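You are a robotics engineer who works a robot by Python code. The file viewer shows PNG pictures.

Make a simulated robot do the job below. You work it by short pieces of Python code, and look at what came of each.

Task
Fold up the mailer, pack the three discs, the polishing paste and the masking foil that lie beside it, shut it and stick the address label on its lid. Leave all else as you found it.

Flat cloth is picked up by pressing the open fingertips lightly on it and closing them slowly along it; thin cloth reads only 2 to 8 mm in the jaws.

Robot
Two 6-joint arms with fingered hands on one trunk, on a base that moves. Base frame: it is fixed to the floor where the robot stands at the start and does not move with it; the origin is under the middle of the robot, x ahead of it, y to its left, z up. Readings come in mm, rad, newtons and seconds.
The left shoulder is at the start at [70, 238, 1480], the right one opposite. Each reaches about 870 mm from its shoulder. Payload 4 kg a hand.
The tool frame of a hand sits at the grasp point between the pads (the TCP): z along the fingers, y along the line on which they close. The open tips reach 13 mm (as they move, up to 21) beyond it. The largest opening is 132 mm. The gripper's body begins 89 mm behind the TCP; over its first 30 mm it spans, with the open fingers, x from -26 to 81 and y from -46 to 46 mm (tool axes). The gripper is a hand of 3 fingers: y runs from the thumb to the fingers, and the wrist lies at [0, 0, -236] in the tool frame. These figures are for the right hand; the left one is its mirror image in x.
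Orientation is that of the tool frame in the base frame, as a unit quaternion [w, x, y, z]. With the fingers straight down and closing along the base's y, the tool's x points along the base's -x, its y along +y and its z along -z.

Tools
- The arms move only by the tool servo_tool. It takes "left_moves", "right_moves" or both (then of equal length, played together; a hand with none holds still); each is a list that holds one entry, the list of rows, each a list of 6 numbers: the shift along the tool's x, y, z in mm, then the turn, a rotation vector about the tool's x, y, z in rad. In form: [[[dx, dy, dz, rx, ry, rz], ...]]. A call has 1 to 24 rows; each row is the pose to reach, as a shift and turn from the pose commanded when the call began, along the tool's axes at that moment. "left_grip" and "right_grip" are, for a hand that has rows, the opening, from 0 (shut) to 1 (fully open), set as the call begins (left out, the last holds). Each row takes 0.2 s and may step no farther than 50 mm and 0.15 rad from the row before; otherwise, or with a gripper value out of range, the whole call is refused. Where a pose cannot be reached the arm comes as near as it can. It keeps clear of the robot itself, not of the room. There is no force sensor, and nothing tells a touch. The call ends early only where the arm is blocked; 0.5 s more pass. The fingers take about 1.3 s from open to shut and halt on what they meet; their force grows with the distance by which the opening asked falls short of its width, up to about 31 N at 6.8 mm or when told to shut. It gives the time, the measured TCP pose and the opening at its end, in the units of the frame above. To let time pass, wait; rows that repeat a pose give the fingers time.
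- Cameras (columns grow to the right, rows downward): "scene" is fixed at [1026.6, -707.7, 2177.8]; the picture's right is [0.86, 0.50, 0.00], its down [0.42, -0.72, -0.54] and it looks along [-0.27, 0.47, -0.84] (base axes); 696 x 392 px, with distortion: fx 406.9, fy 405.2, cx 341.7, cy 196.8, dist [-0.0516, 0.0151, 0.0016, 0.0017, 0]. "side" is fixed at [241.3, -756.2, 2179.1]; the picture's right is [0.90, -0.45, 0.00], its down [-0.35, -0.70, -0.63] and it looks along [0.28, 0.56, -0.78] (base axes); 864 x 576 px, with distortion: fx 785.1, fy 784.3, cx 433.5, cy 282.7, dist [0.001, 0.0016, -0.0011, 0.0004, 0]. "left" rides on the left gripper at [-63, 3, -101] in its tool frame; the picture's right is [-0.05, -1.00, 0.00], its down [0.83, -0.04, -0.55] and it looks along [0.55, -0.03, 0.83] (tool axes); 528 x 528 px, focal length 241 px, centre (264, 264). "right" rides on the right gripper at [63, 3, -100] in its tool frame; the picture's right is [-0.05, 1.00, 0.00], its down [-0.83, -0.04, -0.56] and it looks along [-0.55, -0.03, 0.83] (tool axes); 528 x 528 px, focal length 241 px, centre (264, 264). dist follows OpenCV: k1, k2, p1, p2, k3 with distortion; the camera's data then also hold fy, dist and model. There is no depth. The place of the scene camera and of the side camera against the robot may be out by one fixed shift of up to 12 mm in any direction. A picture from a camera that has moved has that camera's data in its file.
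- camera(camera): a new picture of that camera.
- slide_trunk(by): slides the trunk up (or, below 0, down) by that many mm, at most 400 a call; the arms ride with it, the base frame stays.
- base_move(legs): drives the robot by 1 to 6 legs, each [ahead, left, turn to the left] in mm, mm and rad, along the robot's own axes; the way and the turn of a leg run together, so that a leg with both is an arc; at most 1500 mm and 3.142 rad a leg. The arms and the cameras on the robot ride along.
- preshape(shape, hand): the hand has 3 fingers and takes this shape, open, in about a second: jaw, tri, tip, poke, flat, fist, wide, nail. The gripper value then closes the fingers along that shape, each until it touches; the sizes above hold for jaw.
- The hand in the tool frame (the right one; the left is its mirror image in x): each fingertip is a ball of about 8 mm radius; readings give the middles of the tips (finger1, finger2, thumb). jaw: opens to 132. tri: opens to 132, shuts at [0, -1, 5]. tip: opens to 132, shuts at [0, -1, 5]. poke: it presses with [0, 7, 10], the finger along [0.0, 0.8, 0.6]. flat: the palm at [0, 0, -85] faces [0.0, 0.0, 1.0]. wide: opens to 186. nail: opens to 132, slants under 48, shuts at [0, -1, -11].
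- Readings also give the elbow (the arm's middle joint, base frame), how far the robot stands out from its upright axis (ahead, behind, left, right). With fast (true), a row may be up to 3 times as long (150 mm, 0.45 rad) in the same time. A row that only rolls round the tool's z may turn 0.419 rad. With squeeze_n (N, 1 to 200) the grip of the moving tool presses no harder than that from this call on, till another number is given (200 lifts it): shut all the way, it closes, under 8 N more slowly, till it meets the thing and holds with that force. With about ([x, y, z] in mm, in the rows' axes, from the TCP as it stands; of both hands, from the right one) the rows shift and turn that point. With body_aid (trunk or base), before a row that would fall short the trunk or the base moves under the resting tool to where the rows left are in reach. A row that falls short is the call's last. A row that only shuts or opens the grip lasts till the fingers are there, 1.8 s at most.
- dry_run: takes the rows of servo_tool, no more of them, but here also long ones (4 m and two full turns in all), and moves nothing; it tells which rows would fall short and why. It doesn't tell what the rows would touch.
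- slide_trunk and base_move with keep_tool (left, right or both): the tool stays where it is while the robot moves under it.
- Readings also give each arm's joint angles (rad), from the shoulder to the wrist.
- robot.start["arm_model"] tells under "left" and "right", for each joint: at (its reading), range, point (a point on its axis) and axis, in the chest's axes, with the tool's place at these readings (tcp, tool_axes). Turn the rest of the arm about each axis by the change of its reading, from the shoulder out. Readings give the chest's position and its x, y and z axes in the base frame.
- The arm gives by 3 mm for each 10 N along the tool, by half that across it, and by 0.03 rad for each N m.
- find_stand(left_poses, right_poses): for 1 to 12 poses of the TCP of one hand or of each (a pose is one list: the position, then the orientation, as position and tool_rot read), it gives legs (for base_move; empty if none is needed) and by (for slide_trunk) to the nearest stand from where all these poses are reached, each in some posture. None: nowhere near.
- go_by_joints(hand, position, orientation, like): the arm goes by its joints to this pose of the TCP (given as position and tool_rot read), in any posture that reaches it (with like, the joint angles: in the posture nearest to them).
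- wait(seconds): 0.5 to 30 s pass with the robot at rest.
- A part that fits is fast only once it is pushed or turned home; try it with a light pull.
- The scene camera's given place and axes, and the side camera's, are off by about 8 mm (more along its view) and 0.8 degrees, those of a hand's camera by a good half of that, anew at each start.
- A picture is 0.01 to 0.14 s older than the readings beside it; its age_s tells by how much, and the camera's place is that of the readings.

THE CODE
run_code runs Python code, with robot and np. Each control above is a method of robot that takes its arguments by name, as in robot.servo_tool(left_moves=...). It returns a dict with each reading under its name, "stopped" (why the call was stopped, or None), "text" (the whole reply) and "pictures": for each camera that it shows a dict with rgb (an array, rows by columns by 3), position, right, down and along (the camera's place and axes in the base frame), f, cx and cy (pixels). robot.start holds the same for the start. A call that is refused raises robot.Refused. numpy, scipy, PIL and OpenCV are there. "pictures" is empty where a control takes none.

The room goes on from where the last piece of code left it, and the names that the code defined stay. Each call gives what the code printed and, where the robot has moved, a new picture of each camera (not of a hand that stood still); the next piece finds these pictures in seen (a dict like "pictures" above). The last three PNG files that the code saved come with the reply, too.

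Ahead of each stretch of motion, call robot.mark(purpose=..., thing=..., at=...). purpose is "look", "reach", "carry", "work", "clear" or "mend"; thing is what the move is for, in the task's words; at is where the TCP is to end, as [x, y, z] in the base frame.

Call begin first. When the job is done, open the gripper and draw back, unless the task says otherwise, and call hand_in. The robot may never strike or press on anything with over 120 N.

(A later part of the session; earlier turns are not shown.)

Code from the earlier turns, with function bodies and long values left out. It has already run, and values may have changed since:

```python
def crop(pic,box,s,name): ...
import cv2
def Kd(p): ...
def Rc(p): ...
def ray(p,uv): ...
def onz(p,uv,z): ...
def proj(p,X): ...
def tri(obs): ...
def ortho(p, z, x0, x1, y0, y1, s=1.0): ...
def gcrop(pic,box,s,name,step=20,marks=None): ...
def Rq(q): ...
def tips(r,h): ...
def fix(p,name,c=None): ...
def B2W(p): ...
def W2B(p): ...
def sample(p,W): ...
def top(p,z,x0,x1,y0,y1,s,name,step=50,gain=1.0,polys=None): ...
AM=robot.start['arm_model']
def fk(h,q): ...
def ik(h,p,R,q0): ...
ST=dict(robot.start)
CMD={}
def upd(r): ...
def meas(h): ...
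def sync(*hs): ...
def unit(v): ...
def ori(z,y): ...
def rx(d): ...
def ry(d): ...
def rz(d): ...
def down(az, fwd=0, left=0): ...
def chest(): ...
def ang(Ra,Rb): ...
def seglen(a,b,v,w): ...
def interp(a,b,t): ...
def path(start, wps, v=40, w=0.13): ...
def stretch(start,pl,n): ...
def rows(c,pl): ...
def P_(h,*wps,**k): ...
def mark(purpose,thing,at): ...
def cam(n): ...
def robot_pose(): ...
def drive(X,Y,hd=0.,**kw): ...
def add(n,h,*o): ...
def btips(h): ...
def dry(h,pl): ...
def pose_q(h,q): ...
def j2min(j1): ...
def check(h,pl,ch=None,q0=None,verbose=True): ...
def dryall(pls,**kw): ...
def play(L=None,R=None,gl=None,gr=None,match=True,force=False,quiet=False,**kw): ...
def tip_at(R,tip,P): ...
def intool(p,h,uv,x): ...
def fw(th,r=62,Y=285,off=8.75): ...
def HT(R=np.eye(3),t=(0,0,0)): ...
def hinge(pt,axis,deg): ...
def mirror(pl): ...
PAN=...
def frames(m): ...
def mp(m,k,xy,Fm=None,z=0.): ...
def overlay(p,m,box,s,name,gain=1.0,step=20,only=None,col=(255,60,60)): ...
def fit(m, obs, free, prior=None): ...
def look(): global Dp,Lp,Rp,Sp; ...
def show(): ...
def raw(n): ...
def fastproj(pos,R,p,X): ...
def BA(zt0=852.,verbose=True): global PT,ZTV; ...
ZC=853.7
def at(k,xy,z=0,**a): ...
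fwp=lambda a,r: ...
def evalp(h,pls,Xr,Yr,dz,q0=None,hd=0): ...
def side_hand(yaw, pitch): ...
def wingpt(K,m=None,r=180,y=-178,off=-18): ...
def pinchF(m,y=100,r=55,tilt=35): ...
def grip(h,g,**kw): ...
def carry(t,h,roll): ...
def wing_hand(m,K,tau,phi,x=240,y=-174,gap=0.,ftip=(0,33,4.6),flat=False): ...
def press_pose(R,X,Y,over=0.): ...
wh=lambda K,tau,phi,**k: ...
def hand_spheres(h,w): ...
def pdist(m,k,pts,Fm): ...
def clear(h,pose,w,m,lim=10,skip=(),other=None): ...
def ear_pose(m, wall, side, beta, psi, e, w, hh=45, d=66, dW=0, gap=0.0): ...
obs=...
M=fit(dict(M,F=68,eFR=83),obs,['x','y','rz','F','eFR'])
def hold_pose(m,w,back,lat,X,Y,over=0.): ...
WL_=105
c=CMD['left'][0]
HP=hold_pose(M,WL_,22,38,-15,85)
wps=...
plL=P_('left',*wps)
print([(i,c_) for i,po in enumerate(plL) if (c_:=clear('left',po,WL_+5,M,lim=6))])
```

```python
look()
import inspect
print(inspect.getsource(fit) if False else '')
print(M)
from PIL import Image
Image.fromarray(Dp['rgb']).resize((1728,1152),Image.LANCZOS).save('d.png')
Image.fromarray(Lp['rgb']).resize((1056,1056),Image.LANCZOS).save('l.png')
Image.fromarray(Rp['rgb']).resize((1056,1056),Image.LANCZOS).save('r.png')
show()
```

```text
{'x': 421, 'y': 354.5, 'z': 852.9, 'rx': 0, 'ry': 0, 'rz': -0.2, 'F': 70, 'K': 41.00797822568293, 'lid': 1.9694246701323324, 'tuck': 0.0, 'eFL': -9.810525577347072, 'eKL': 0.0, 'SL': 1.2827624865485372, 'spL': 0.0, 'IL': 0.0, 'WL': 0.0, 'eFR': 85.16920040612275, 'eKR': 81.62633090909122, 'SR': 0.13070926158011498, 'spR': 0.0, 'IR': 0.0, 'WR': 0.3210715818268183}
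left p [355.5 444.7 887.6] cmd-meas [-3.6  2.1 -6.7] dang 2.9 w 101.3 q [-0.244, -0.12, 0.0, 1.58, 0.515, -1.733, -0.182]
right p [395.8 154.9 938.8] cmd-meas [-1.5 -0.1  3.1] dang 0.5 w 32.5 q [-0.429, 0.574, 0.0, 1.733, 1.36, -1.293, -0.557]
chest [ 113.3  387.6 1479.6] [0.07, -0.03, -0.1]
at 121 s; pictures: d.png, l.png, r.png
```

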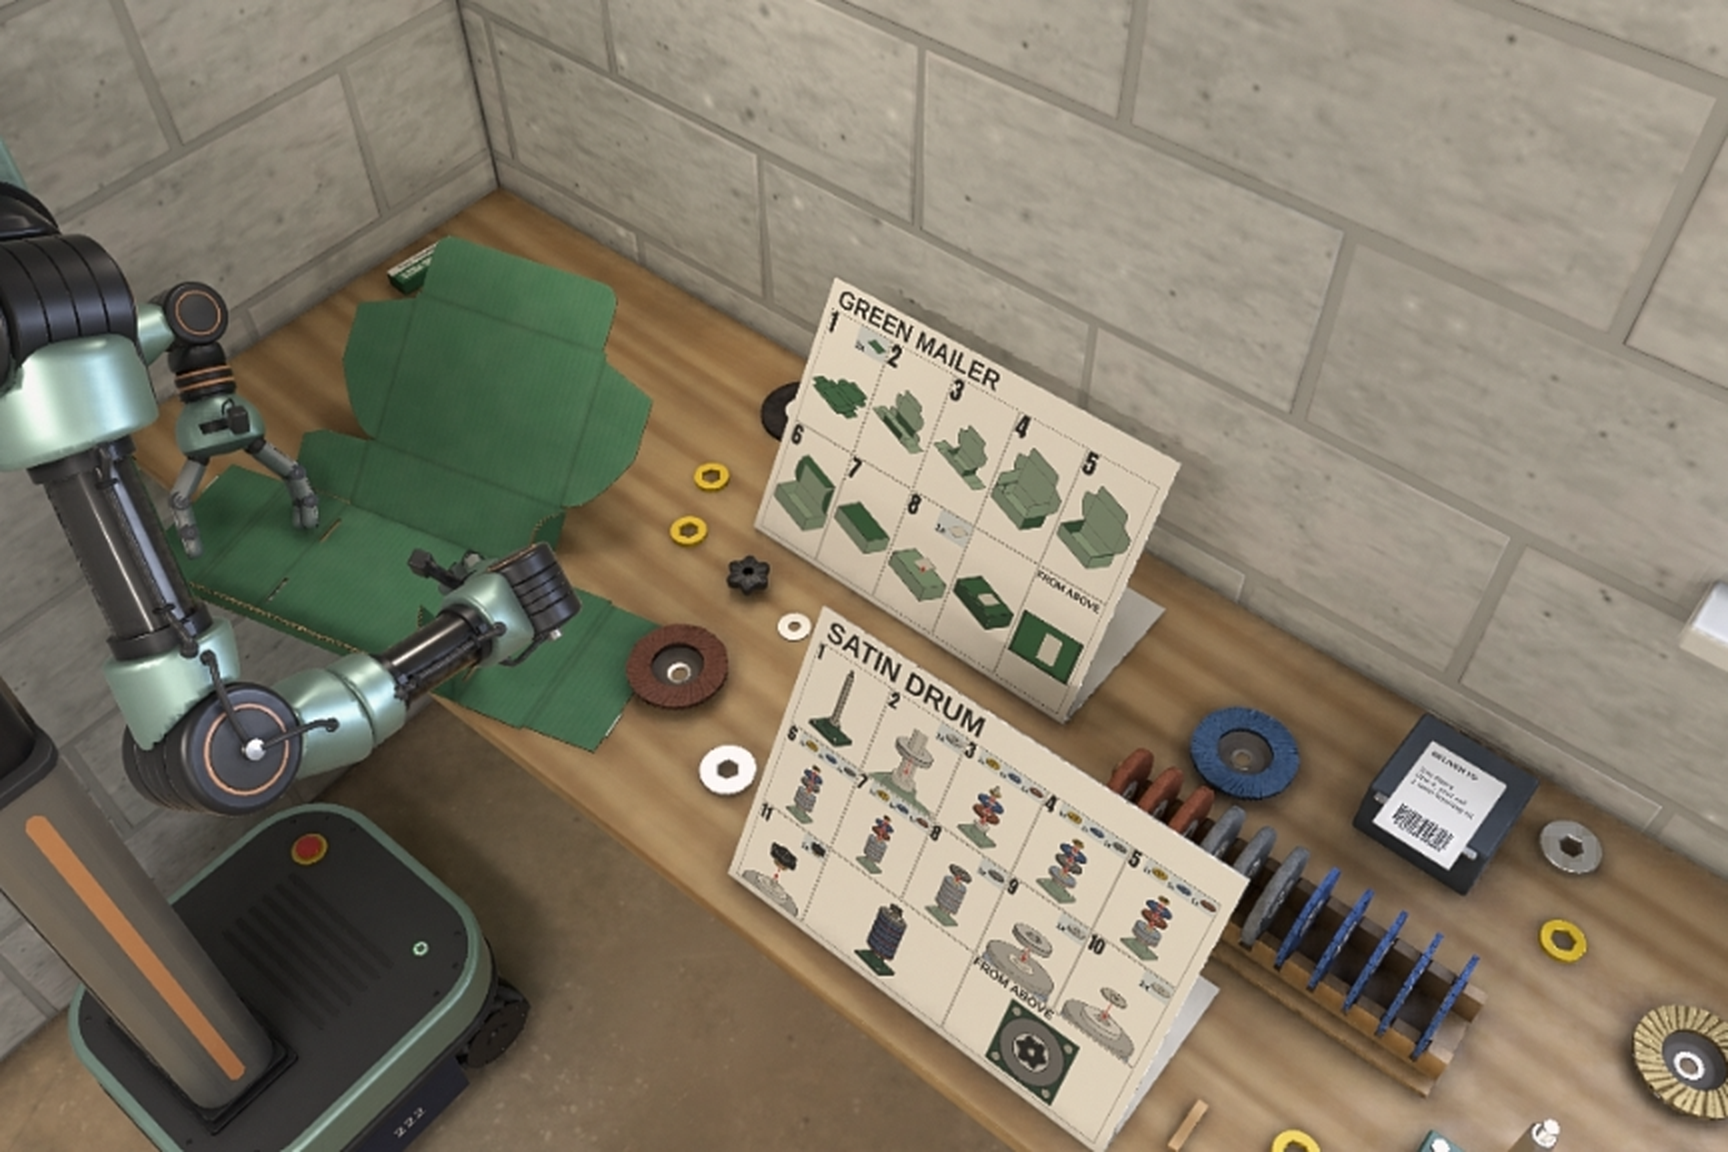

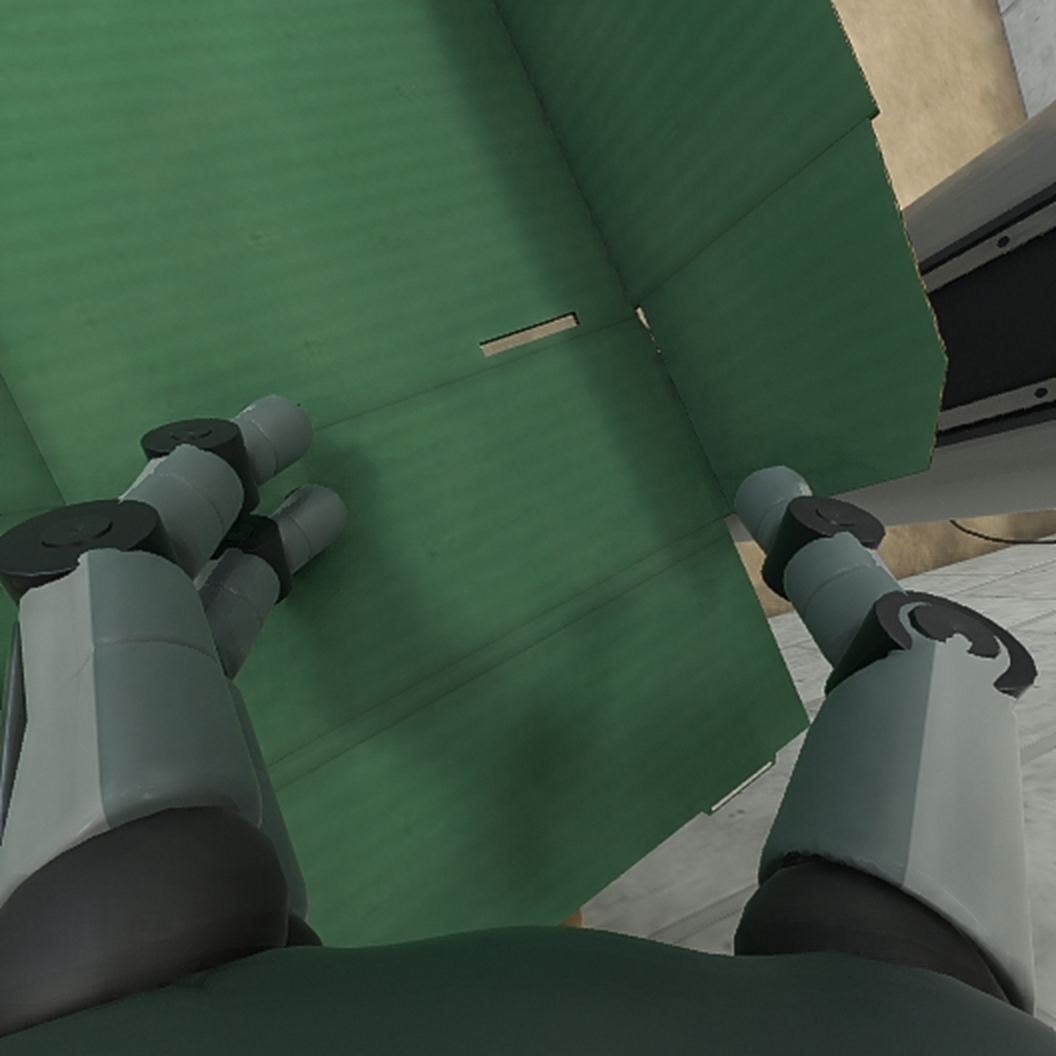

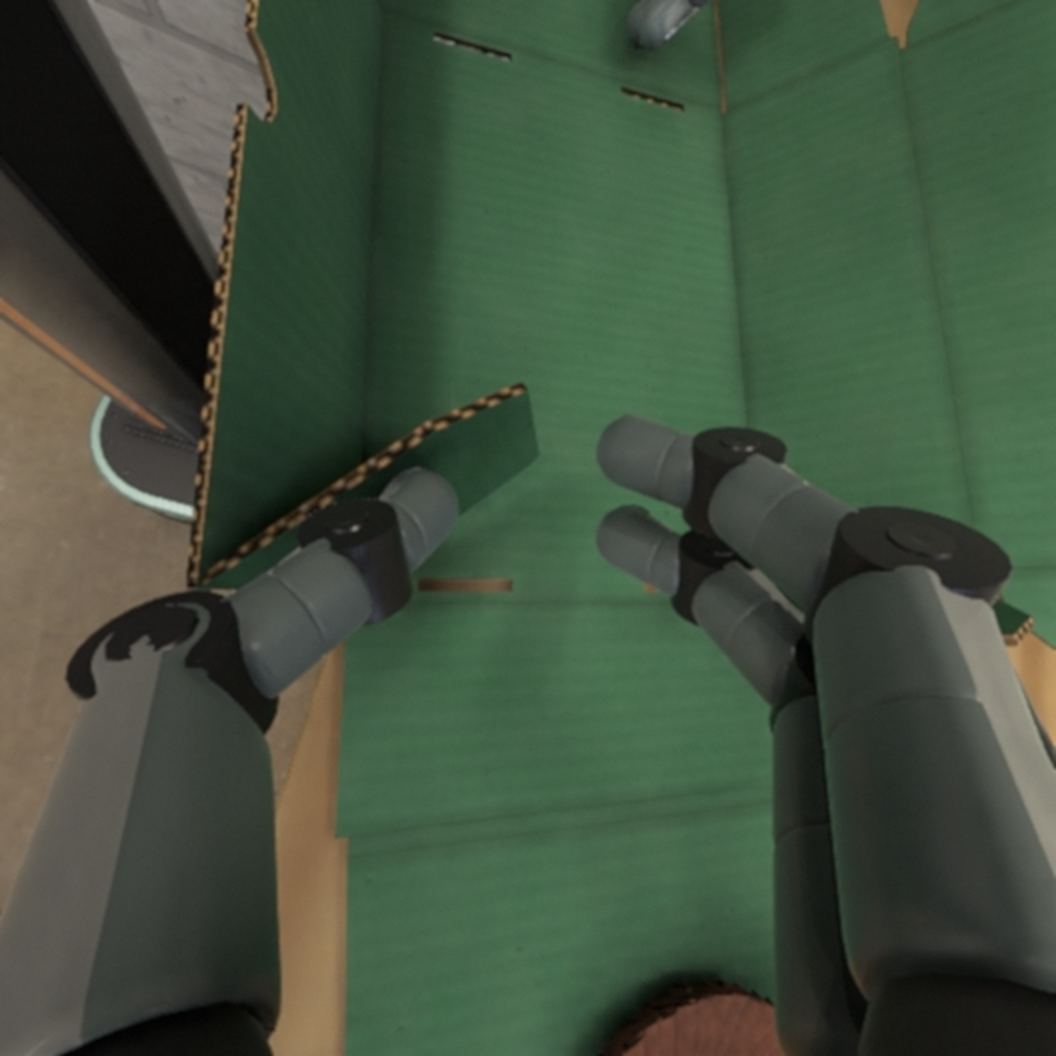

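```python
obs=[(Dp,'IR',(-83,-293.5),(297,375)),(Dp,'IL',(83,293.5),(116,232)),(Dp,'WL',(312,191),(178,150.5)),(Dp,'WR',(312,-191),(325.5,200)),(Dp,'eKL',(149,214),(152,216)),(Dp,'base',(89.5,129.3),(174,251)),(Dp,'lid',(168,122),(187,219)),
(Lp,'F',(-165.5,129.3),(439,56)),(Lp,'eFL',(-149,214),(464,234)),(Lp,'base',(-89,129.3),(317,153)),(Lp,'IL',(-83,293.5),(404,361)),
(Rp,'F',(-165.5,-129.3),(96,292)),(Rp,'eFR',(-149,-214),(262,193)),(Rp,'SR',(-89.5,-210.5),(168,418)),(Rp,'base',(89.5,129.3),(362,55))]
M0=dict(M,x=420,y=280,rz=15)
M1=fit(M0,obs,['x','y','rz','F','K','lid','eFL','eFR'])
print(M1)
```

```text
{'x': 409.6, 'y': 276.3, 'rz': 14.4, 'F': 68.6, 'K': 44.6, 'lid': -0.1, 'eFL': 6.4, 'eFR': 124.0} res [-1.2  1.1 -0.2 -1.7  0.3 -1.2 -0.1 -0.7 -0.1 -0.7  1.7  0.6  0.   0.5 -0.  -3.1 -0.2 -0.4 -0.3 -0.9  3.9  1.5  0.3 -5.5 -1.8  0.8  1.3 -7.1 -1.5  6.1]
{'x': 409.6435589311564, 'y': 276.2803771783568, 'z': 852.9, 'rx': 0, 'ry': 0, 'rz': 14.364944266237833, 'F': 68.63484196691475, 'K': 44.639187673651726, 'lid': -0.13049234161654602, 'tuck': 0.0, 'eFL': 6.442127997222441, 'eKL': 0.0, 'SL': 1.2827624865485372, 'spL': 0.0, 'IL': 0.0, 'WL': 0.0, 'eFR': 123.99572774063846, 'eKR': 81.62633090909122, 'SR': 0.13070926158011498, 'spR': 0.0, 'IR': 0.0, 'WR': 0.3210715818268183}
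at 121 s; pictures: none, as the robot has not moved
```

```python
M=M1
overlay(Dp,M,(60,100,400,400),4,'d.png',gain=1.3)
overlay(Rp,M,(0,0,528,528),2,'r.png',gain=1.3)
overlay(Lp,M,(0,0,528,528),2,'l.png',gain=1.3)
print(btips('left'),btips('right'))
for h in ('left','right'): print(h,clear(h,meas(h),ST[h+'_width'],M,20)); print(meas(h)[1])
```

```text
[[411.3 418.1 876.7]
 [407.3 437.5 862.5]
 [295.8 457.6 899.8]] [[412.1 172.8 949.8]
 [422.3 157.4 934.9]
 [372.3 151.2 928.5]]
left ['base:ftip 16', 'SL:ftip -0', 'bench:ftip 2']
[[ 0.   0.9 -0.3]
 [ 0.8 -0.2 -0.6]
 [-0.6 -0.2 -0.7]]
right ['eFR:ttip 4']
[[-0.4  0.9  0. ]
 [ 0.7  0.3  0.7]
 [ 0.6  0.3 -0.7]]
at 121 s; pictures: d.png, r.png, l.png
```

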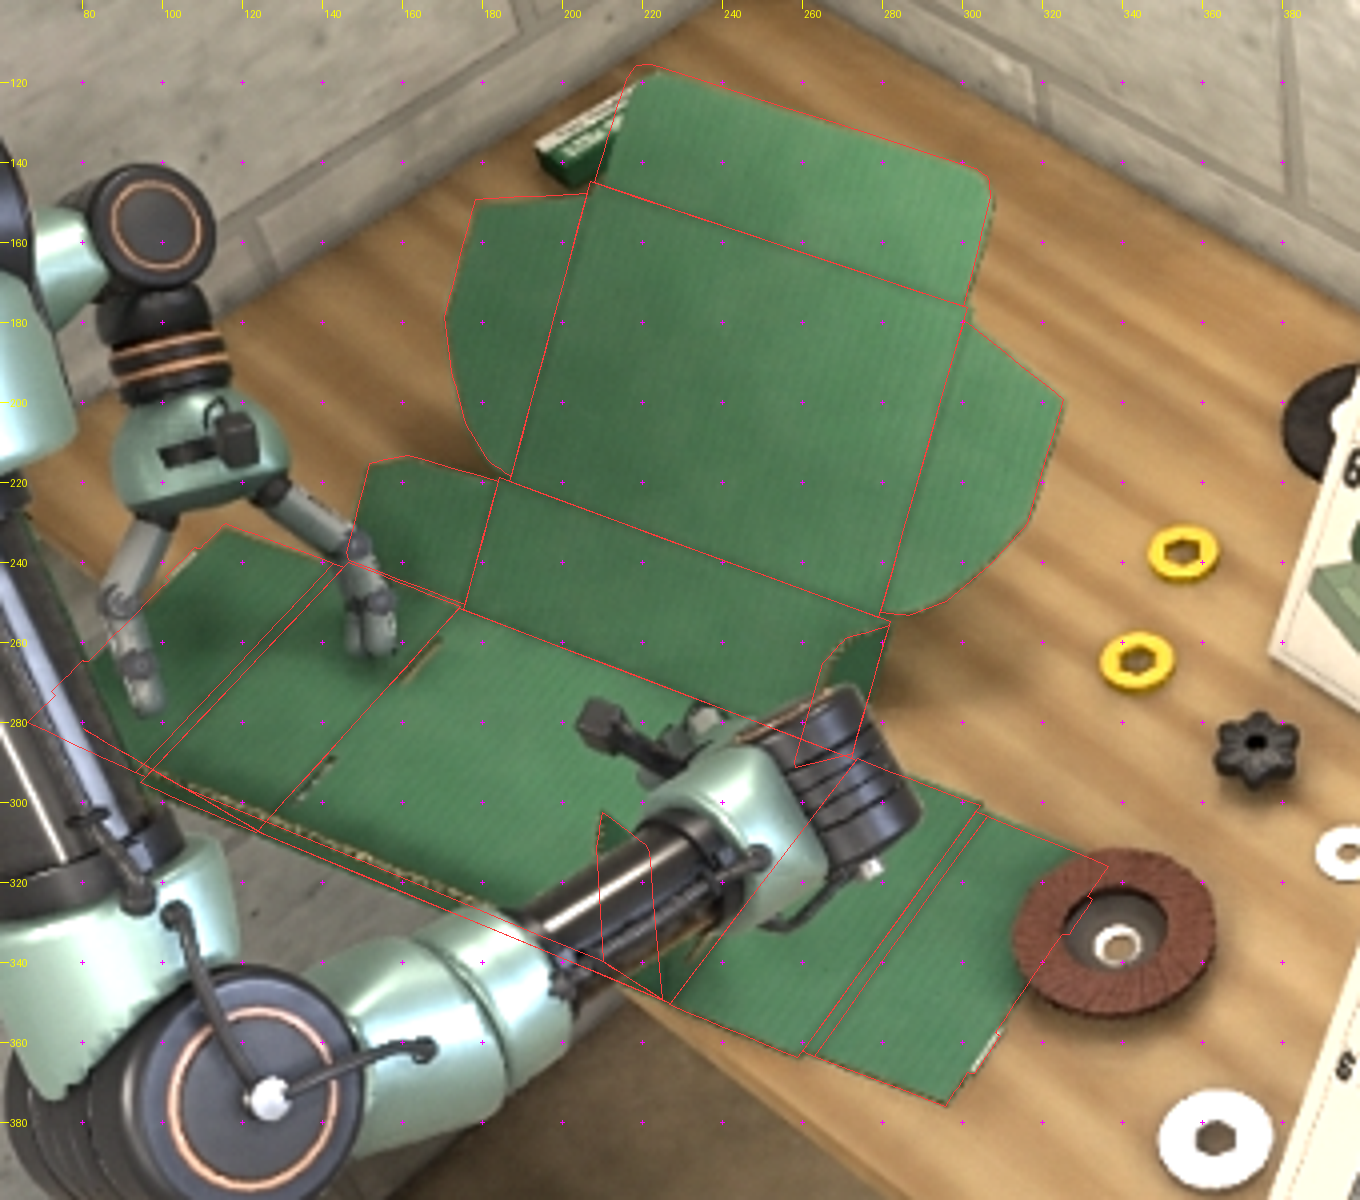

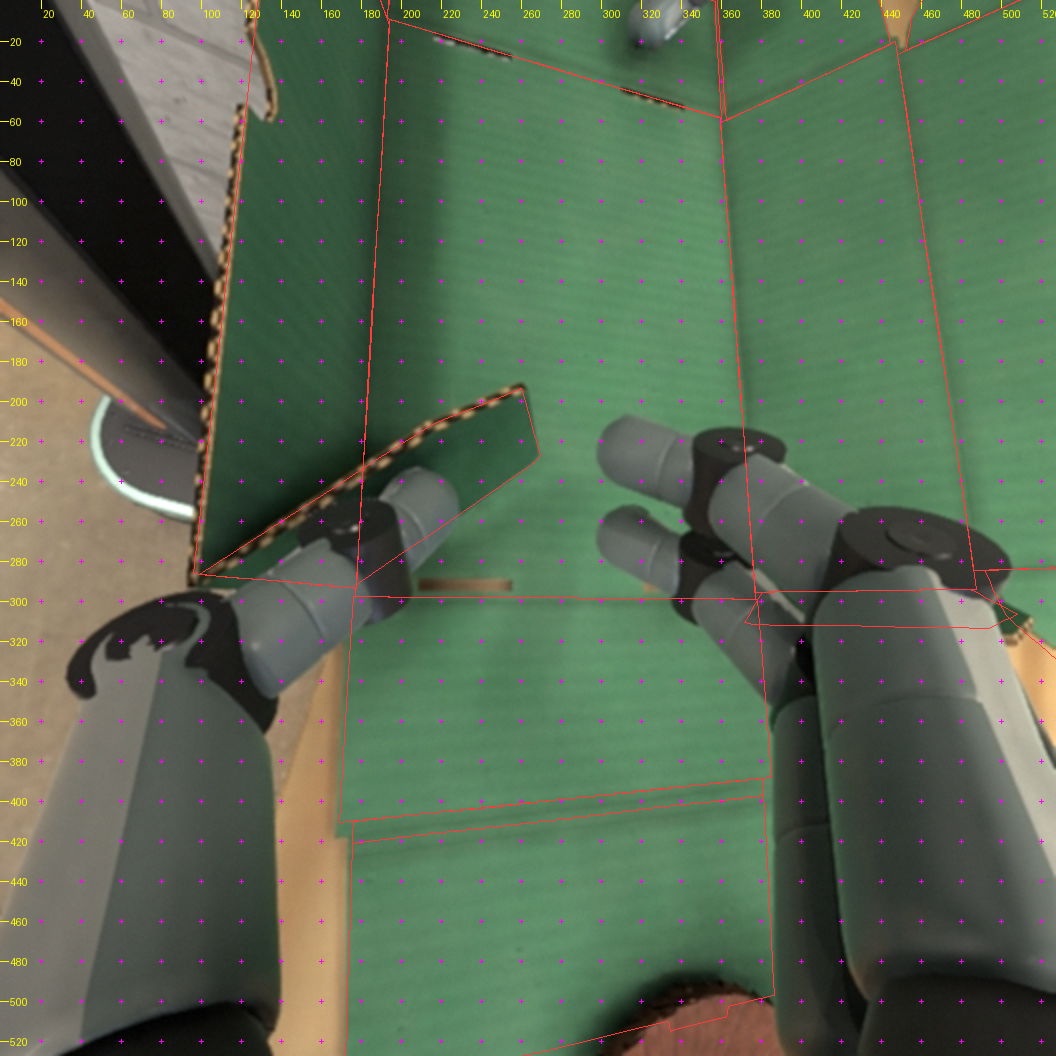

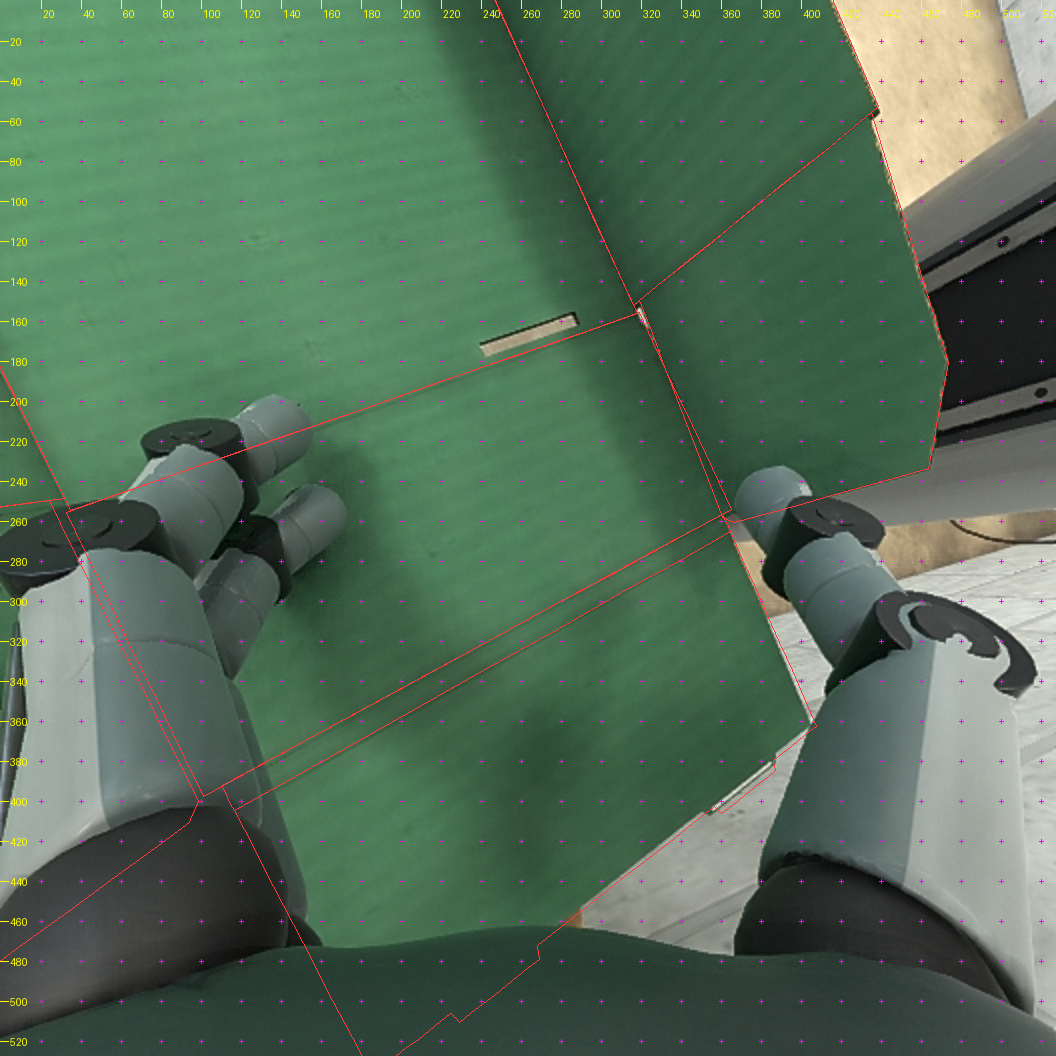

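```python
def bp(m,x,y,h): return mp(m,'base',(x,y),z=h)
def tobox(m,P): return (np.linalg.inv(frames(m)['base'])@np.r_[P,1])[:3]
def rollhand(m,side,p,lean=0.):
    sg=1 if side=='R' else -1; p=np.radians(p); l=np.radians(lean)
    z=np.array([0,sg*np.cos(p),-np.sin(p)])*np.cos(l)+np.array([np.sin(l),0,0]); y=np.array([0,sg*np.sin(p),np.cos(p)])
    return rz(m['rz'])@ori(z,y)
def mset(m,side,th,ph): 
    mm=dict(m); mm['S'+side]=th; mm['sp'+side]=ph/2; mm['I'+side]=ph/2; return mm
def flap_pinch(m,side,th,ph,p,xp=-45,yp=275,lean=0.):
    mm=mset(m,side,th,ph); R=rollhand(m,side,p,lean); sg=-1 if side=='R' else 1
    return (mp(mm,'I'+side,(xp,sg*yp))-4.5*R[:,2],R),mm
def holdS(m,el,pitch,xt=40,yt=190,yaw=0.,over=0.,w=132):
    p=np.radians(pitch);yw=np.radians(yaw);e=np.radians(el)
    z=np.array([-np.sin(yw)*np.cos(p),-np.cos(yw)*np.cos(p),-np.sin(p)])
    y=np.array([np.cos(e),0,np.sin(e)]); y[1]=-(y[0]*z[0]+y[2]*z[2])/z[1]
    R=rz(m['rz'])@ori(z,y)
    return tip_at(R,(0,-(w/2+9),4),bp(m,xt,yt,8.7-over)),R
MT=dict(M,x=442,y=285,rz=-14,F=89,eFR=86)
LP=[pinchF(M,80,55,45),pinchF(MT,80,55,45),holdS(MT,28,20),holdS(MT,62,20)]
RP=[flap_pinch(MT,'R',*a)[0] for a in [(0,0,28),(3,55,68),(3,125,98),(75,55,98)]]+[(bp(MT,0,-125,30),rollhand(MT,'R',88,10))]
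for Xr,Yr,dz in [(112,388,0),(112,330,0),(112,330,-50),(80,330,-50)]:
    print(Xr,Yr,dz); 
    for s in evalp('left',LP,Xr,Yr,dz): print('  L',s)
    for s in evalp('right',RP,Xr,Yr,dz): print('  R',s)
print(AM['left']['range'])
```

```text
112 388 0
  L e27 s-0.25 q[-0.89, -0.4, 1.73, 0.97, -0.85, -0.96] elb[-28, 501, 1270]
  L e0 s-0.09 q[-0.33, -0.24, 1.68, 0.52, -1.59, -0.36] elb[111, 549, 1175]
  L e27 s0.28 q[0.65, 0.03, 0.19, 1.15, -1.44, -1.29] elb[399, 637, 1242]
  L e0 s0.26 q[0.57, 0.03, 0.34, 1.16, -1.57, -1.82] elb[379, 638, 1225]
  R e0 s0.75 q[-0.23, 0.6, 0.7, 1.91, -1.48, -2.52] elb[152, -30, 1215]
  R e0 s1.00 q[-0.76, 0.85, 1.92, 1.1, -0.9, -1.27] elb[58, -90, 1306]
  R e0 s0.13 q[-0.52, -0.02, 2.06, -0.15, -1.57, -1.34] elb[49, 159, 1187]
  R e5 s-0.25 q[-0.49, -0.4, 2.23, -0.48, -1.71, -1.58] elb[71, 276, 1205]
  R e0 s0.09 q[-0.48, -0.06, 1.93, -0.06, -1.28, -1.34] elb[60, 171, 1182]
112 330 0
  L e0 s-0.22 q[-0.96, -0.37, 1.86, 0.88, -0.83, -0.83] elb[-45, 454, 1282]
  L e0 s0.09 q[-0.33, -0.06, 1.7, 0.7, -1.6, -0.32] elb[109, 549, 1166]
  L e30 s0.37 q[0.65, 0.12, 0.19, 1.16, -1.5, -1.33] elb[398, 607, 1244]
  L e2 s0.37 q[0.64, 0.13, 0.19, 1.17, -1.61, -1.93] elb[396, 609, 1242]
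  R e0 s0.70 q[-0.37, 0.55, 0.98, 1.9, -1.34, -2.4] elb[112, -73, 1213]
  R e0 s0.77 q[-0.71, 0.62, 2.0, 0.87, -1.07, -1.22] elb[34, -92, 1262]
  R e0 s-0.16 q[-0.53, -0.31, 2.04, -0.41, -1.51, -1.46] elb[53, 191, 1201]
  R e41 s-0.25 q[-0.44, -0.4, 2.17, -0.37, -1.77, -1.55] elb[85, 218, 1199]
  R e0 s-0.15 q[-0.49, -0.3, 1.91, -0.26, -1.23, -1.43] elb[64, 189, 1195]
112 330 -50
  L e10 s-0.25 q[-1.04, -0.4, 2.04, 0.85, -0.95, -0.8] elb[-58, 443, 1254]
  L e0 s0.08 q[-0.36, -0.07, 1.89, 0.69, -1.72, -0.23] elb[99, 545, 1119]
  L e7 s0.40 q[0.7, 0.13, 0.19, 1.17, -1.62, -1.28] elb[410, 610, 1206]
  L e0 s0.31 q[0.37, 0.14, 0.83, 1.26, -1.75, -1.57] elb[325, 615, 1145]
  R e0 s0.81 q[-0.54, 0.66, 1.28, 2.01, -1.24, -2.27] elb[77, -104, 1198]
  R e0 s0.99 q[-0.8, 0.84, 2.17, 0.93, -1.01, -1.02] elb[50, -146, 1259]
  R e0 s-0.25 q[-0.55, -0.4, 2.2, -0.48, -1.61, -1.56] elb[53, 219, 1162]
  R e50 s-0.25 q[-0.39, -0.4, 2.31, -0.36, -1.96, -1.59] elb[98, 218, 1145]
  R e0 s-0.24 q[-0.52, -0.39, 2.08, -0.31, -1.35, -1.51] elb[60, 214, 1157]
80 330 -50
  L e9 s-0.25 q[-0.95, -0.4, 2.03, 0.78, -0.98, -0.7] elb[-73, 443, 1234]
  L e0 s0.08 q[-0.26, -0.07, 1.81, 0.7, -1.73, -0.21] elb[98, 547, 1112]
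  L e22 s0.40 q[0.73, 0.12, 0.19, 1.16, -1.57, -1.25] elb[385, 608, 1214]
  L e0 s0.35 q[0.55, 0.13, 0.54, 1.21, -1.72, -1.68] elb[343, 611, 1175]
  R e0 s0.79 q[-0.45, 0.64, 1.24, 1.96, -1.27, -2.21] elb[66, -99, 1185]
  R e0 s0.91 q[-0.66, 0.76, 2.12, 0.93, -1.14, -1.06] elb[30, -127, 1228]
  R e0 s-0.21 q[-0.44, -0.36, 2.13, -0.47, -1.67, -1.53] elb[51, 206, 1145]
  R e44 s-0.25 q[-0.28, -0.4, 2.22, -0.41, -1.98, -1.57] elb[98, 218, 1138]
  R e0 s-0.20 q[-0.42, -0.35, 2.01, -0.3, -1.4, -1.47] elb[56, 203, 1142]
[[-1.15192, 2.96706], [-0.40143, 2.56563], [0.0, 0.0], [0.03491, 2.51327], [-2.86234, 2.86234], [-2.00713, 2.00713], [-3.00197, 3.00197]]
at 121 s; pictures: none, as the robot has not moved
```

```python
def holdS(m,el,pitch,xt=40,yt=190,yaw=0.,over=0.,w=132):
    p=np.radians(pitch);yw=np.radians(yaw);e=np.radians(el)
    z=np.array([-np.sin(yw)*np.cos(p),-np.cos(yw)*np.cos(p),-np.sin(p)])
    a=np.array([np.cos(yw),-np.sin(yw),0]); b=np.cross(a,z); b=b if b[2]>0 else -b
    R=rz(m['rz'])@ori(z,a*np.cos(e)+b*np.sin(e))
    return tip_at(R,(0,-(w/2+9),4),bp(m,xt,yt,8.7-over)),R
def Kcontact(m,pose,w=132,h='left',wing='WL'):
    # smallest K at which the fingers behind the lid just clear it
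    Sx,N=hand_spheres(h,w); pts=Sx[:,:3]@pose[1].T+pose[0]; idx=[i for i,n in enumerate(N) if n[0]=='f']
    for K in np.arange(110,20,-1.):
        mm=dict(m,K=K); Fm=frames(mm); best=(9,)
        for k in (wing,'lid','K','eKL'):
            d=pdist(mm,k,pts[idx],Fm)-Sx[idx,3]; i=d.argmin()
            if d[i]<best[0]: best=(d[i],k,N[idx[i]],np.round((np.linalg.inv(Fm[k])@np.r_[pts[idx[i]],1])[:3]))
        if best[0]<0 and best[3][2]<0: return K,best[1:]
    return None
MT=dict(M,x=442,y=295,rz=-12,F=72,eFR=86,eFL=3)
for pitch,yaw,xt,yt in [(30,0,45,185),(35,0,45,190),(40,0,45,195),(35,-10,45,170),(35,10,45,205)]:
    for el in (25,35,55,65):
        ps=holdS(MT,el,pitch,xt,yt,yaw); kc=Kcontact(MT,ps)
        print(pitch,yaw,el,kc,clear('left',ps,132,dict(MT,K=max(45,kc[0] if kc else 45)),6),evalp('left',[ps],112,370,-20)[0])
```

```text
30 0 25 (np.float64(52.0), ('WL', 'fmid', array([204., 172., -12.]))) ['SL:ttip -2', 'WL:fmid -0', 'bench:ttip 2'] e0 s0.29 q[0.61, 0.05, 0.35, 1.05, -1.47, -1.09] elb[390, 625, 1215]
30 0 35 (np.float64(65.0), ('WL', 'fprox', array([214., 191.,  -6.]))) ['SL:ttip -1', 'WL:fprox -1', 'bench:ttip 2'] e0 s0.24 q[0.48, 0.05, 0.61, 1.04, -1.54, -1.14] elb[357, 624, 1190]
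30 0 55 (np.float64(87.0), ('WL', 'fprox', array([229., 189., -12.]))) ['SL:ttip -1', 'WL:fprox -1', 'bench:ttip 2'] e0 s0.20 q[0.33, 0.04, 0.9, 1.04, -1.6, -1.37] elb[315, 622, 1167]
30 0 65 (np.float64(95.0), ('WL', 'fprox', array([235., 184., -12.]))) ['SL:ttip -1', 'WL:fprox -2', 'bench:ttip 2'] e0 s0.19 q[0.27, 0.04, 1.0, 1.05, -1.62, -1.5] elb[298, 622, 1160]
35 0 25 (np.float64(51.0), ('WL', 'fmid', array([205., 179.,  -6.]))) ['SL:ttip -2', 'WL:fmid -1', 'bench:ttip 2'] e0 s0.24 q[0.49, 0.04, 0.62, 0.96, -1.5, -0.94] elb[359, 621, 1191]
35 0 35 (np.float64(67.0), ('WL', 'fprox', array([214., 187., -10.]))) ['SL:ttip -2', 'WL:fprox -1', 'bench:ttip 2'] e0 s0.21 q[0.42, 0.03, 0.77, 0.95, -1.54, -1.05] elb[339, 619, 1179]
35 0 55 (np.float64(87.0), ('WL', 'fprox', array([228., 183., -12.]))) ['SL:ttip -1', 'WL:fprox -2', 'bench:ttip 2'] e0 s0.17 q[0.3, 0.02, 1.0, 0.95, -1.59, -1.31] elb[305, 616, 1162]
35 0 65 (np.float64(96.0), ('WL', 'fprox', array([237., 190., -12.]))) ['SL:ttip -1', 'WL:fprox -1', 'bench:ttip 2'] e0 s0.17 q[0.24, 0.02, 1.09, 0.95, -1.61, -1.45] elb[289, 616, 1156]
40 0 25 (np.float64(51.0), ('WL', 'fmid', array([204., 178.,  -7.]))) ['SL:ttip -2', 'WL:fmid -2', 'bench:ttip 2'] e0 s0.21 q[0.43, 0.02, 0.77, 0.87, -1.5, -0.86] elb[343, 616, 1181]
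40 0 35 (np.float64(68.0), ('WL', 'fprox', array([214., 183., -12.]))) ['SL:ttip -2', 'WL:fprox -1', 'bench:ttip 2'] e0 s0.18 q[0.37, 0.01, 0.89, 0.86, -1.54, -0.98] elb[327, 613, 1172]
40 0 55 (np.float64(88.0), ('WL', 'fprox', array([231., 188., -11.]))) ['SL:ttip -2', 'WL:fprox -2', 'bench:ttip 2'] e0 s0.15 q[0.27, 0.0, 1.09, 0.85, -1.59, -1.26] elb[297, 609, 1159]
40 0 65 (np.float64(96.0), ('WL', 'fprox', array([240., 195., -10.]))) ['SL:ttip -2', 'WL:fprox -2', 'bench:ttip 2'] e0 s0.15 q[0.22, -0.0, 1.17, 0.84, -1.61, -1.4] elb[282, 608, 1153]
35 -10 25 (np.float64(51.0), ('WL', 'fmid', array([205., 181.,  -6.]))) ['SL:ttip -1', 'WL:fmid -1', 'bench:ttip 2'] e0 s0.19 q[0.32, 0.04, 0.89, 1.01, -1.41, -0.77] elb[311, 620, 1165]
35 -10 35 (np.float64(68.0), ('WL', 'fprox', array([214., 185., -11.]))) ['SL:ttip -1', 'WL:fprox -2', 'bench:ttip 2'] e0 s0.18 q[0.27, 0.03, 0.99, 1.0, -1.43, -0.89] elb[297, 617, 1159]
35 -10 55 (np.float64(90.0), ('WL', 'fprox', array([233., 197.,  -9.]))) ['SL:ttip -1', 'WL:fprox -1', 'bench:ttip 2'] e0 s0.16 q[0.18, 0.01, 1.16, 0.97, -1.47, -1.17] elb[269, 611, 1150]
35 -10 65 (np.float64(98.0), ('WL', 'fprox', array([240., 189., -13.]))) ['SL:ttip -1', 'WL:fprox -1', 'bench:ttip 2'] e0 s0.15 q[0.13, 0.0, 1.24, 0.96, -1.49, -1.32] elb[255, 609, 1146]
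35 10 25 (np.float64(54.0), ('WL', 'fmid', array([202., 173.,  -9.]))) ['SL:ttip -2', 'spL:ttip 0', 'IL:tdist 5', 'WL:fmid -1', 'bench:ttip 2'] e4 s0.31 q[0.74, 0.03, 0.19, 0.87, -1.48, -1.18] elb[420, 617, 1243]
35 10 35 (np.float64(69.0), ('WL', 'fprox', array([213., 185., -13.]))) ['SL:ttip -2', 'spL:ttip 0', 'IL:tdist 5', 'WL:fprox -1', 'bench:ttip 2'] e0 s0.26 q[0.6, 0.02, 0.47, 0.87, -1.58, -1.24] elb[388, 616, 1212]
35 10 55 (np.float64(88.0), ('WL', 'fprox', array([225., 174., -14.]))) ['lid:ftip 5', 'SL:ttip -2', 'spL:ttip 1', 'IL:tdist 6', 'WL:fprox -2', 'bench:ttip 2'] e0 s0.20 q[0.42, 0.02, 0.82, 0.88, -1.69, -1.46] elb[340, 615, 1179]
35 10 65 (np.float64(97.0), ('WL', 'fprox', array([232., 172., -14.]))) ['lid:ftip -0', 'SL:ttip -2', 'spL:ttip 1', 'WL:fprox -1', 'bench:ttip 2'] e0 s0.19 q[0.35, 0.02, 0.94, 0.89, -1.72, -1.59] elb[322, 616, 1170]
at 121 s; pictures: none, as the robot has not moved
```

```python
disc1=W2B(onz(Dp,(338.5,332.5),868)); print('disc',disc1)
def flapdist(m,P):
    L=(np.linalg.inv(frames(m)['IR'])@np.r_[P[:2],853,1])[:2]
    return -cv2.pointPolygonTest(np.array(PAN['IR'][3],np.float32),(float(L[0]),float(L[1])),True)
MT=dict(M,x=442,y=297,rz=-12,F=86,eFR=86,eFL=3)
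Ma=dict(M,x=416,y=300,rz=11,F=78,eFR=86); Mb=dict(M,x=428,y=306,rz=-2,F=84,eFR=86)
M0=dict(M,eFR=86)
def mi(a,b,t): return {k:a[k]+(b[k]-a[k])*t for k in a}
ms=[mi(M0,Ma,t) for t in (0,.33,.66)]+[mi(Ma,Mb,t) for t in (0,.25,.5,.75)]+[mi(Mb,MT,t) for t in (0,.25,.5,.75,1)]
print([round(flapdist(m,disc1)) for m in ms])
pr=pinchF(M0,-45,54,-40)
pre=(pr[0]-pr[1][:,2]*62,pr[1])
p0,R0_=meas('right'); sync('right')
plR=P_('right',(p0+[0,-8,32],None,20),(pre[0]+[0,0,10],pre[1]),(pr[0]-pr[1][:,2]*30,None,25),(pr[0],None,18))
check('right',plR)
for i,ps in enumerate(plR): print(i,ps[0].round(),clear('right',ps,44,M0 if i>1 else M,10,other=('left',meas('left'),101)))
carry=[pinchF(m,-45,54,-40) for m in ms]; check('right',carry,q0=check('right',plR,verbose=False)[2])
```

```text
disc [527.3 -28.9 868. ]
[28, 34, 41, 47, 45, 46, 44, 47, 49, 54, 61, 69]
right n 9 ikerr 0.0 margin 0.31 self 0.58 |j6|>0.89 jump 0.13 armYmax 101 armZmin 1020 q [-0.69, 0.43, 0.0, 1.83, 1.24, -1.07, -0.69]
0 [396. 151. 955.] ['eFR:ttip 8']
1 [396. 147. 971.] []
2 [367. 151. 967.] []
3 [338. 156. 964.] []
4 [309. 160. 960.] []
5 [310. 171. 944.] []
6 [312. 182. 927.] []
7 [314. 193. 917.] []
8 [316. 203. 906.] []
right n 12 ikerr 0.0 margin 0.46 self 0.27 |j6|>1.07 jump 0.10 armYmax 186 armZmin 1020 q [-0.67, 0.12, 0.0, 1.94, 0.83, -1.13, -0.05]
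at 121 s; pictures: none, as the robot has not moved
```

```python
mark('mend','mailer',pr[0])
play(R=plR,gr=0.33)
grip('right',0)
look()
overlay(Dp,M0,(60,100,400,400),3,'d.png',gain=1.3)
overlay(Rp,M0,(0,0,528,528),2,'r.png',gain=1.3)
show()
```

```text
left p [351.1 446.8 888.8] cmd-meas [ 0.8  0.  -7.9] dang 3.0 w 104.1 q [-0.25, -0.119, 0.0, 1.587, 0.517, -1.737, -0.185]
right p [312.9 202.8 908.3] cmd-meas [ 2.7  0.3 -2.3] dang 0.3 w 44.5 q [-0.703, 0.436, 0.0, 1.85, 1.234, -1.066, -0.675]
chest [ 110.   387.6 1479.2] [0.04, -0.14, -0.1]
right width 0.0 [[12.1, 9.2, 5.0], [-12.1, 9.1, 5.1], [-0.6, -6.2, 3.0]] None
left p [349.2 446.9 888.5] cmd-meas [ 2.7 -0.1 -7.6] dang 3.0 w 104.7 q [-0.253, -0.119, 0.0, 1.59, 0.517, -1.737, -0.185]
right p [312.6 202.9 908.1] cmd-meas [ 2.9  0.2 -2.1] dang 0.3 w 0.0 q [-0.702, 0.436, 0.0, 1.85, 1.234, -1.066, -0.677]
chest [ 109.7  387.8 1479.2] [0.04, -0.15, -0.1]
at 126 s; pictures: scene, right, left, side, d.png, r.png
```

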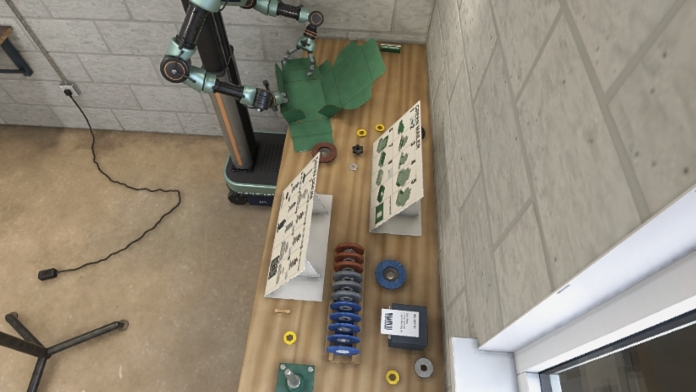

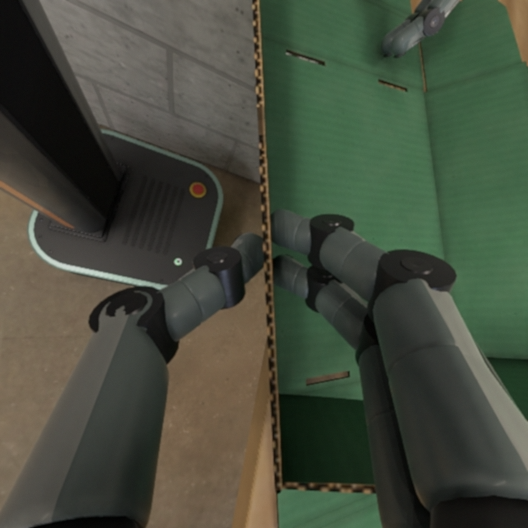

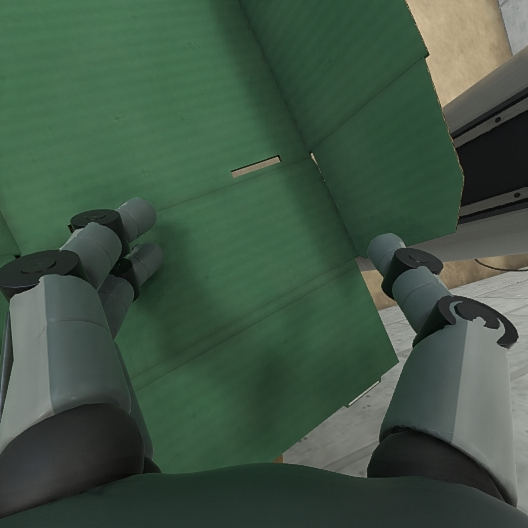

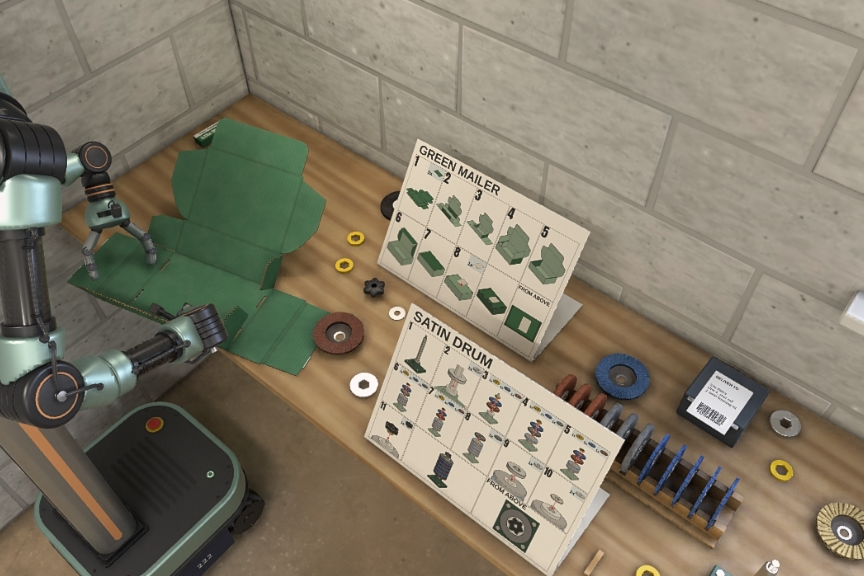

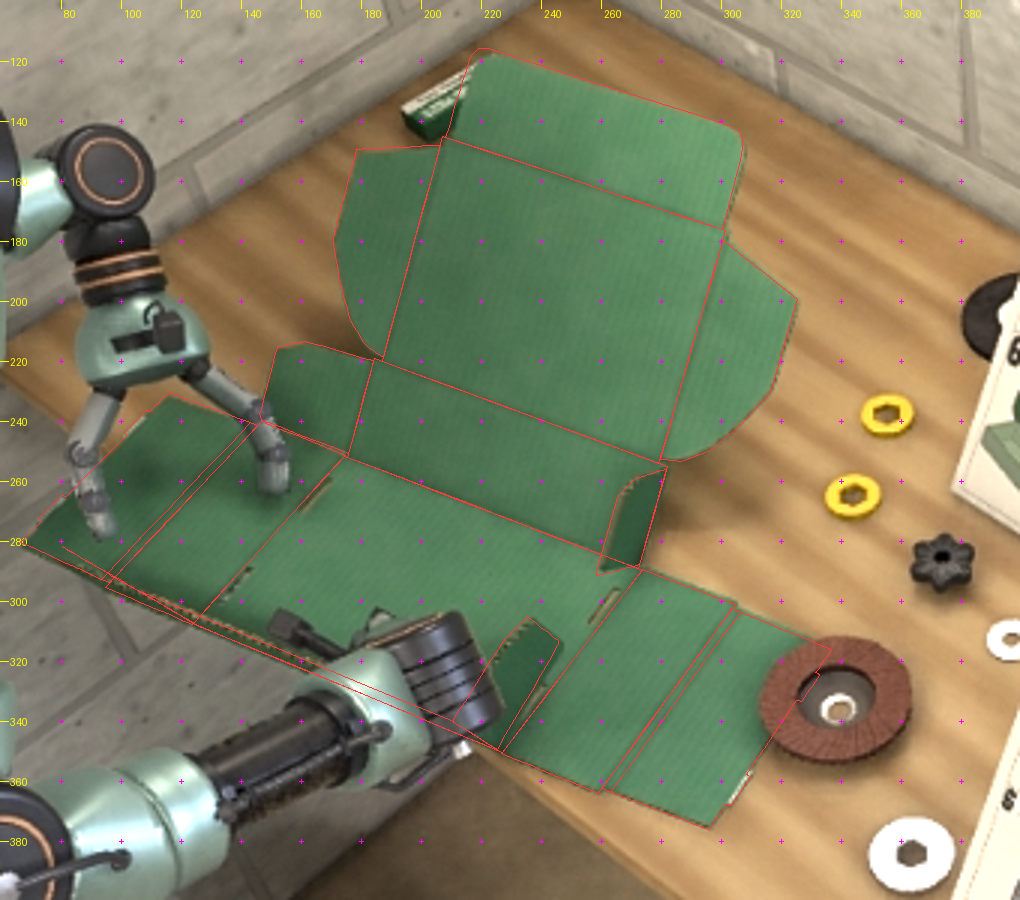

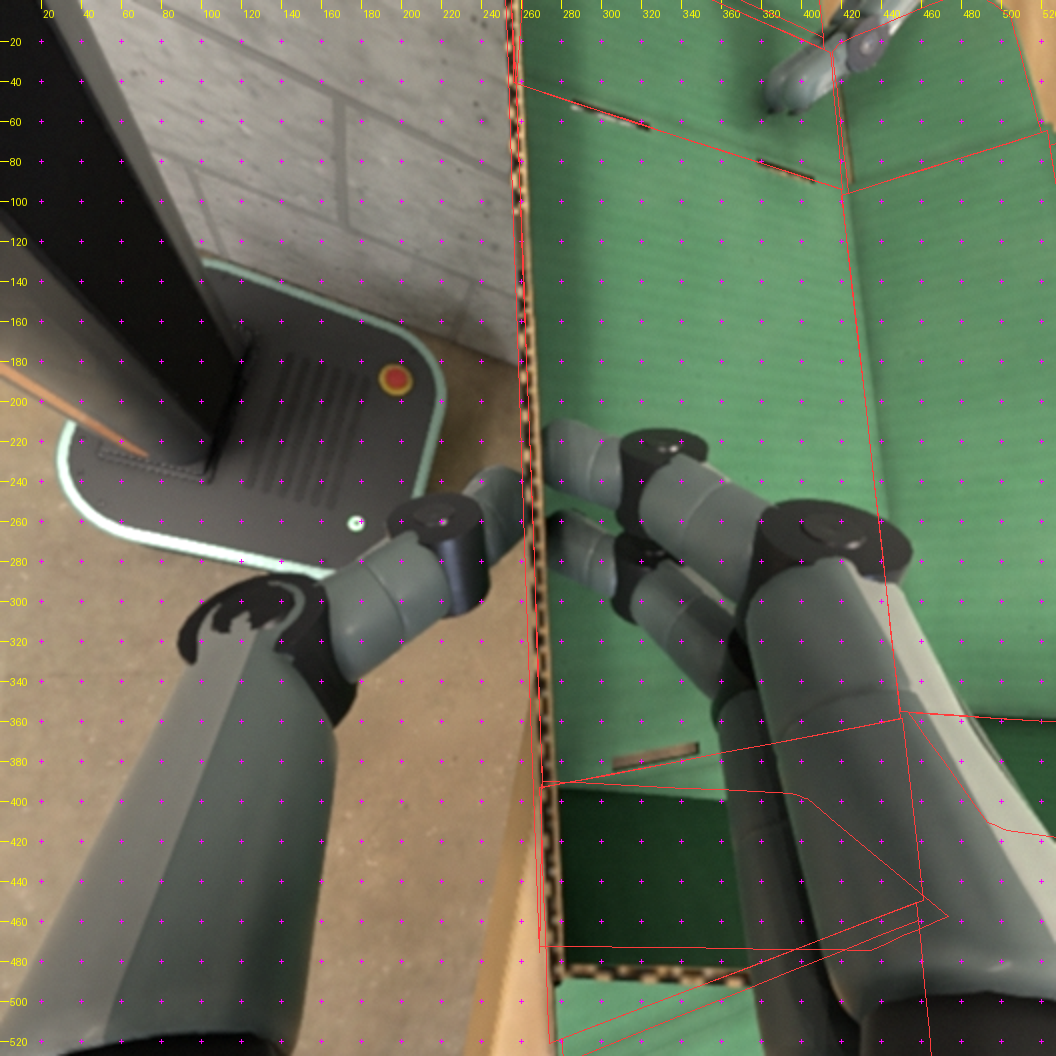

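```python
RL=rz(MT['rz'])@down(0,0,-45)
ppL=press_pose(RL,*bp(MT,-20,72,0)[:2])
hov=(ppL+[0,10,95],RL)
print(evalp('left',[hov,(ppL,RL)],110,388,0))
pl1=P_('left',(CMD['left'][0]+[0,0,25],None,15),(CMD['left'][0]+[10,0,85],None,30))
mark('mend','mailer',pl1[-1][0])
play(L=pl1,quiet=True)
d0=CMD['right'][0]-meas('right')[0]
carry=[pinchF(m,-45,54,-40) for m in ms[1:]]
plR=P_('right',*[(p+[0,0,-1.0],R_) for p,R_ in carry])
plL=P_('left',hov)
print(len(plR),len(plL))
mark('mend','mailer',plR[-1][0])
play(L=plL,R=plR,gl=0)
look()
overlay(Dp,MT,(60,100,400,400),3,'d.png',gain=1.3)
overlay(Rp,MT,(0,0,528,528),2,'r.png',gain=1.3)
overlay(Lp,MT,(0,0,528,528),2,'l.png',gain=1.3)
```

```text
['e0 s-0.14 q[-0.17, -0.29, 1.72, 0.48, -1.73, -0.2] elb[157, 534, 1172]', 'e0 s-0.08 q[-0.09, -0.23, 1.33, 0.54, -1.45, -0.33] elb[183, 553, 1166]']
11 3
left hand would fall short: row 2, 3, 4, 5, 6, 7, 8, 9, 10, 11 (row 2: the arm would meet the robot's body; short by 9.0 mm and 0.035 rad; no clear posture reaches the last pose from here; it does with the base -71.0 mm ahead and -71.0 to the left; it does with the tool turned by [-0.262, -0.052, 0.0] rad about the base axes; with body_aid the robot looks for a place from which the rows are in reach)
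left fingertips at the last pose, as now bent (base frame): [[307.0, 521.0, 971.0], [304.0, 538.0, 954.0], [185.0, 505.0, 963.0]]
right fingertips at the last pose, as now bent (base frame): [[207.0, 398.0, 915.0], [211.0, 380.0, 900.0], [196.0, 385.0, 907.0]]
left n 11 ikerr 0.0 margin 0.04 self -0.14 |j6|>1.72 jump 0.03 armYmax 642 armZmin 1079 q [-0.17, -0.29, 0.0, 1.71, 0.48, -1.72, -0.2]
right n 11 ikerr 0.0 margin 0.48 self 0.27 |j6|>1.12 jump 0.09 armYmax 186 armZmin 1023 q [-0.67, 0.12, 0.0, 1.94, 0.84, -1.13, -0.05]
Traceback (most recent call last):
  File "code81", line 14, in <module>
    play(L=plL,R=plR,gl=0)
    ~~~~^^^^^^^^^^^^^^^^^^
  File "code16", line 25, in play
    if 'fall short' in t: print(t); [check(h,pls[h]) for h in pls]; raise Exception('dry run not ok')
                                                                    ^^^^^^^^^^^^^^^^^^^^^^^^^^^^^^^^^
Exception: dry run not ok
at 128 s; pictures: scene, left, side
```

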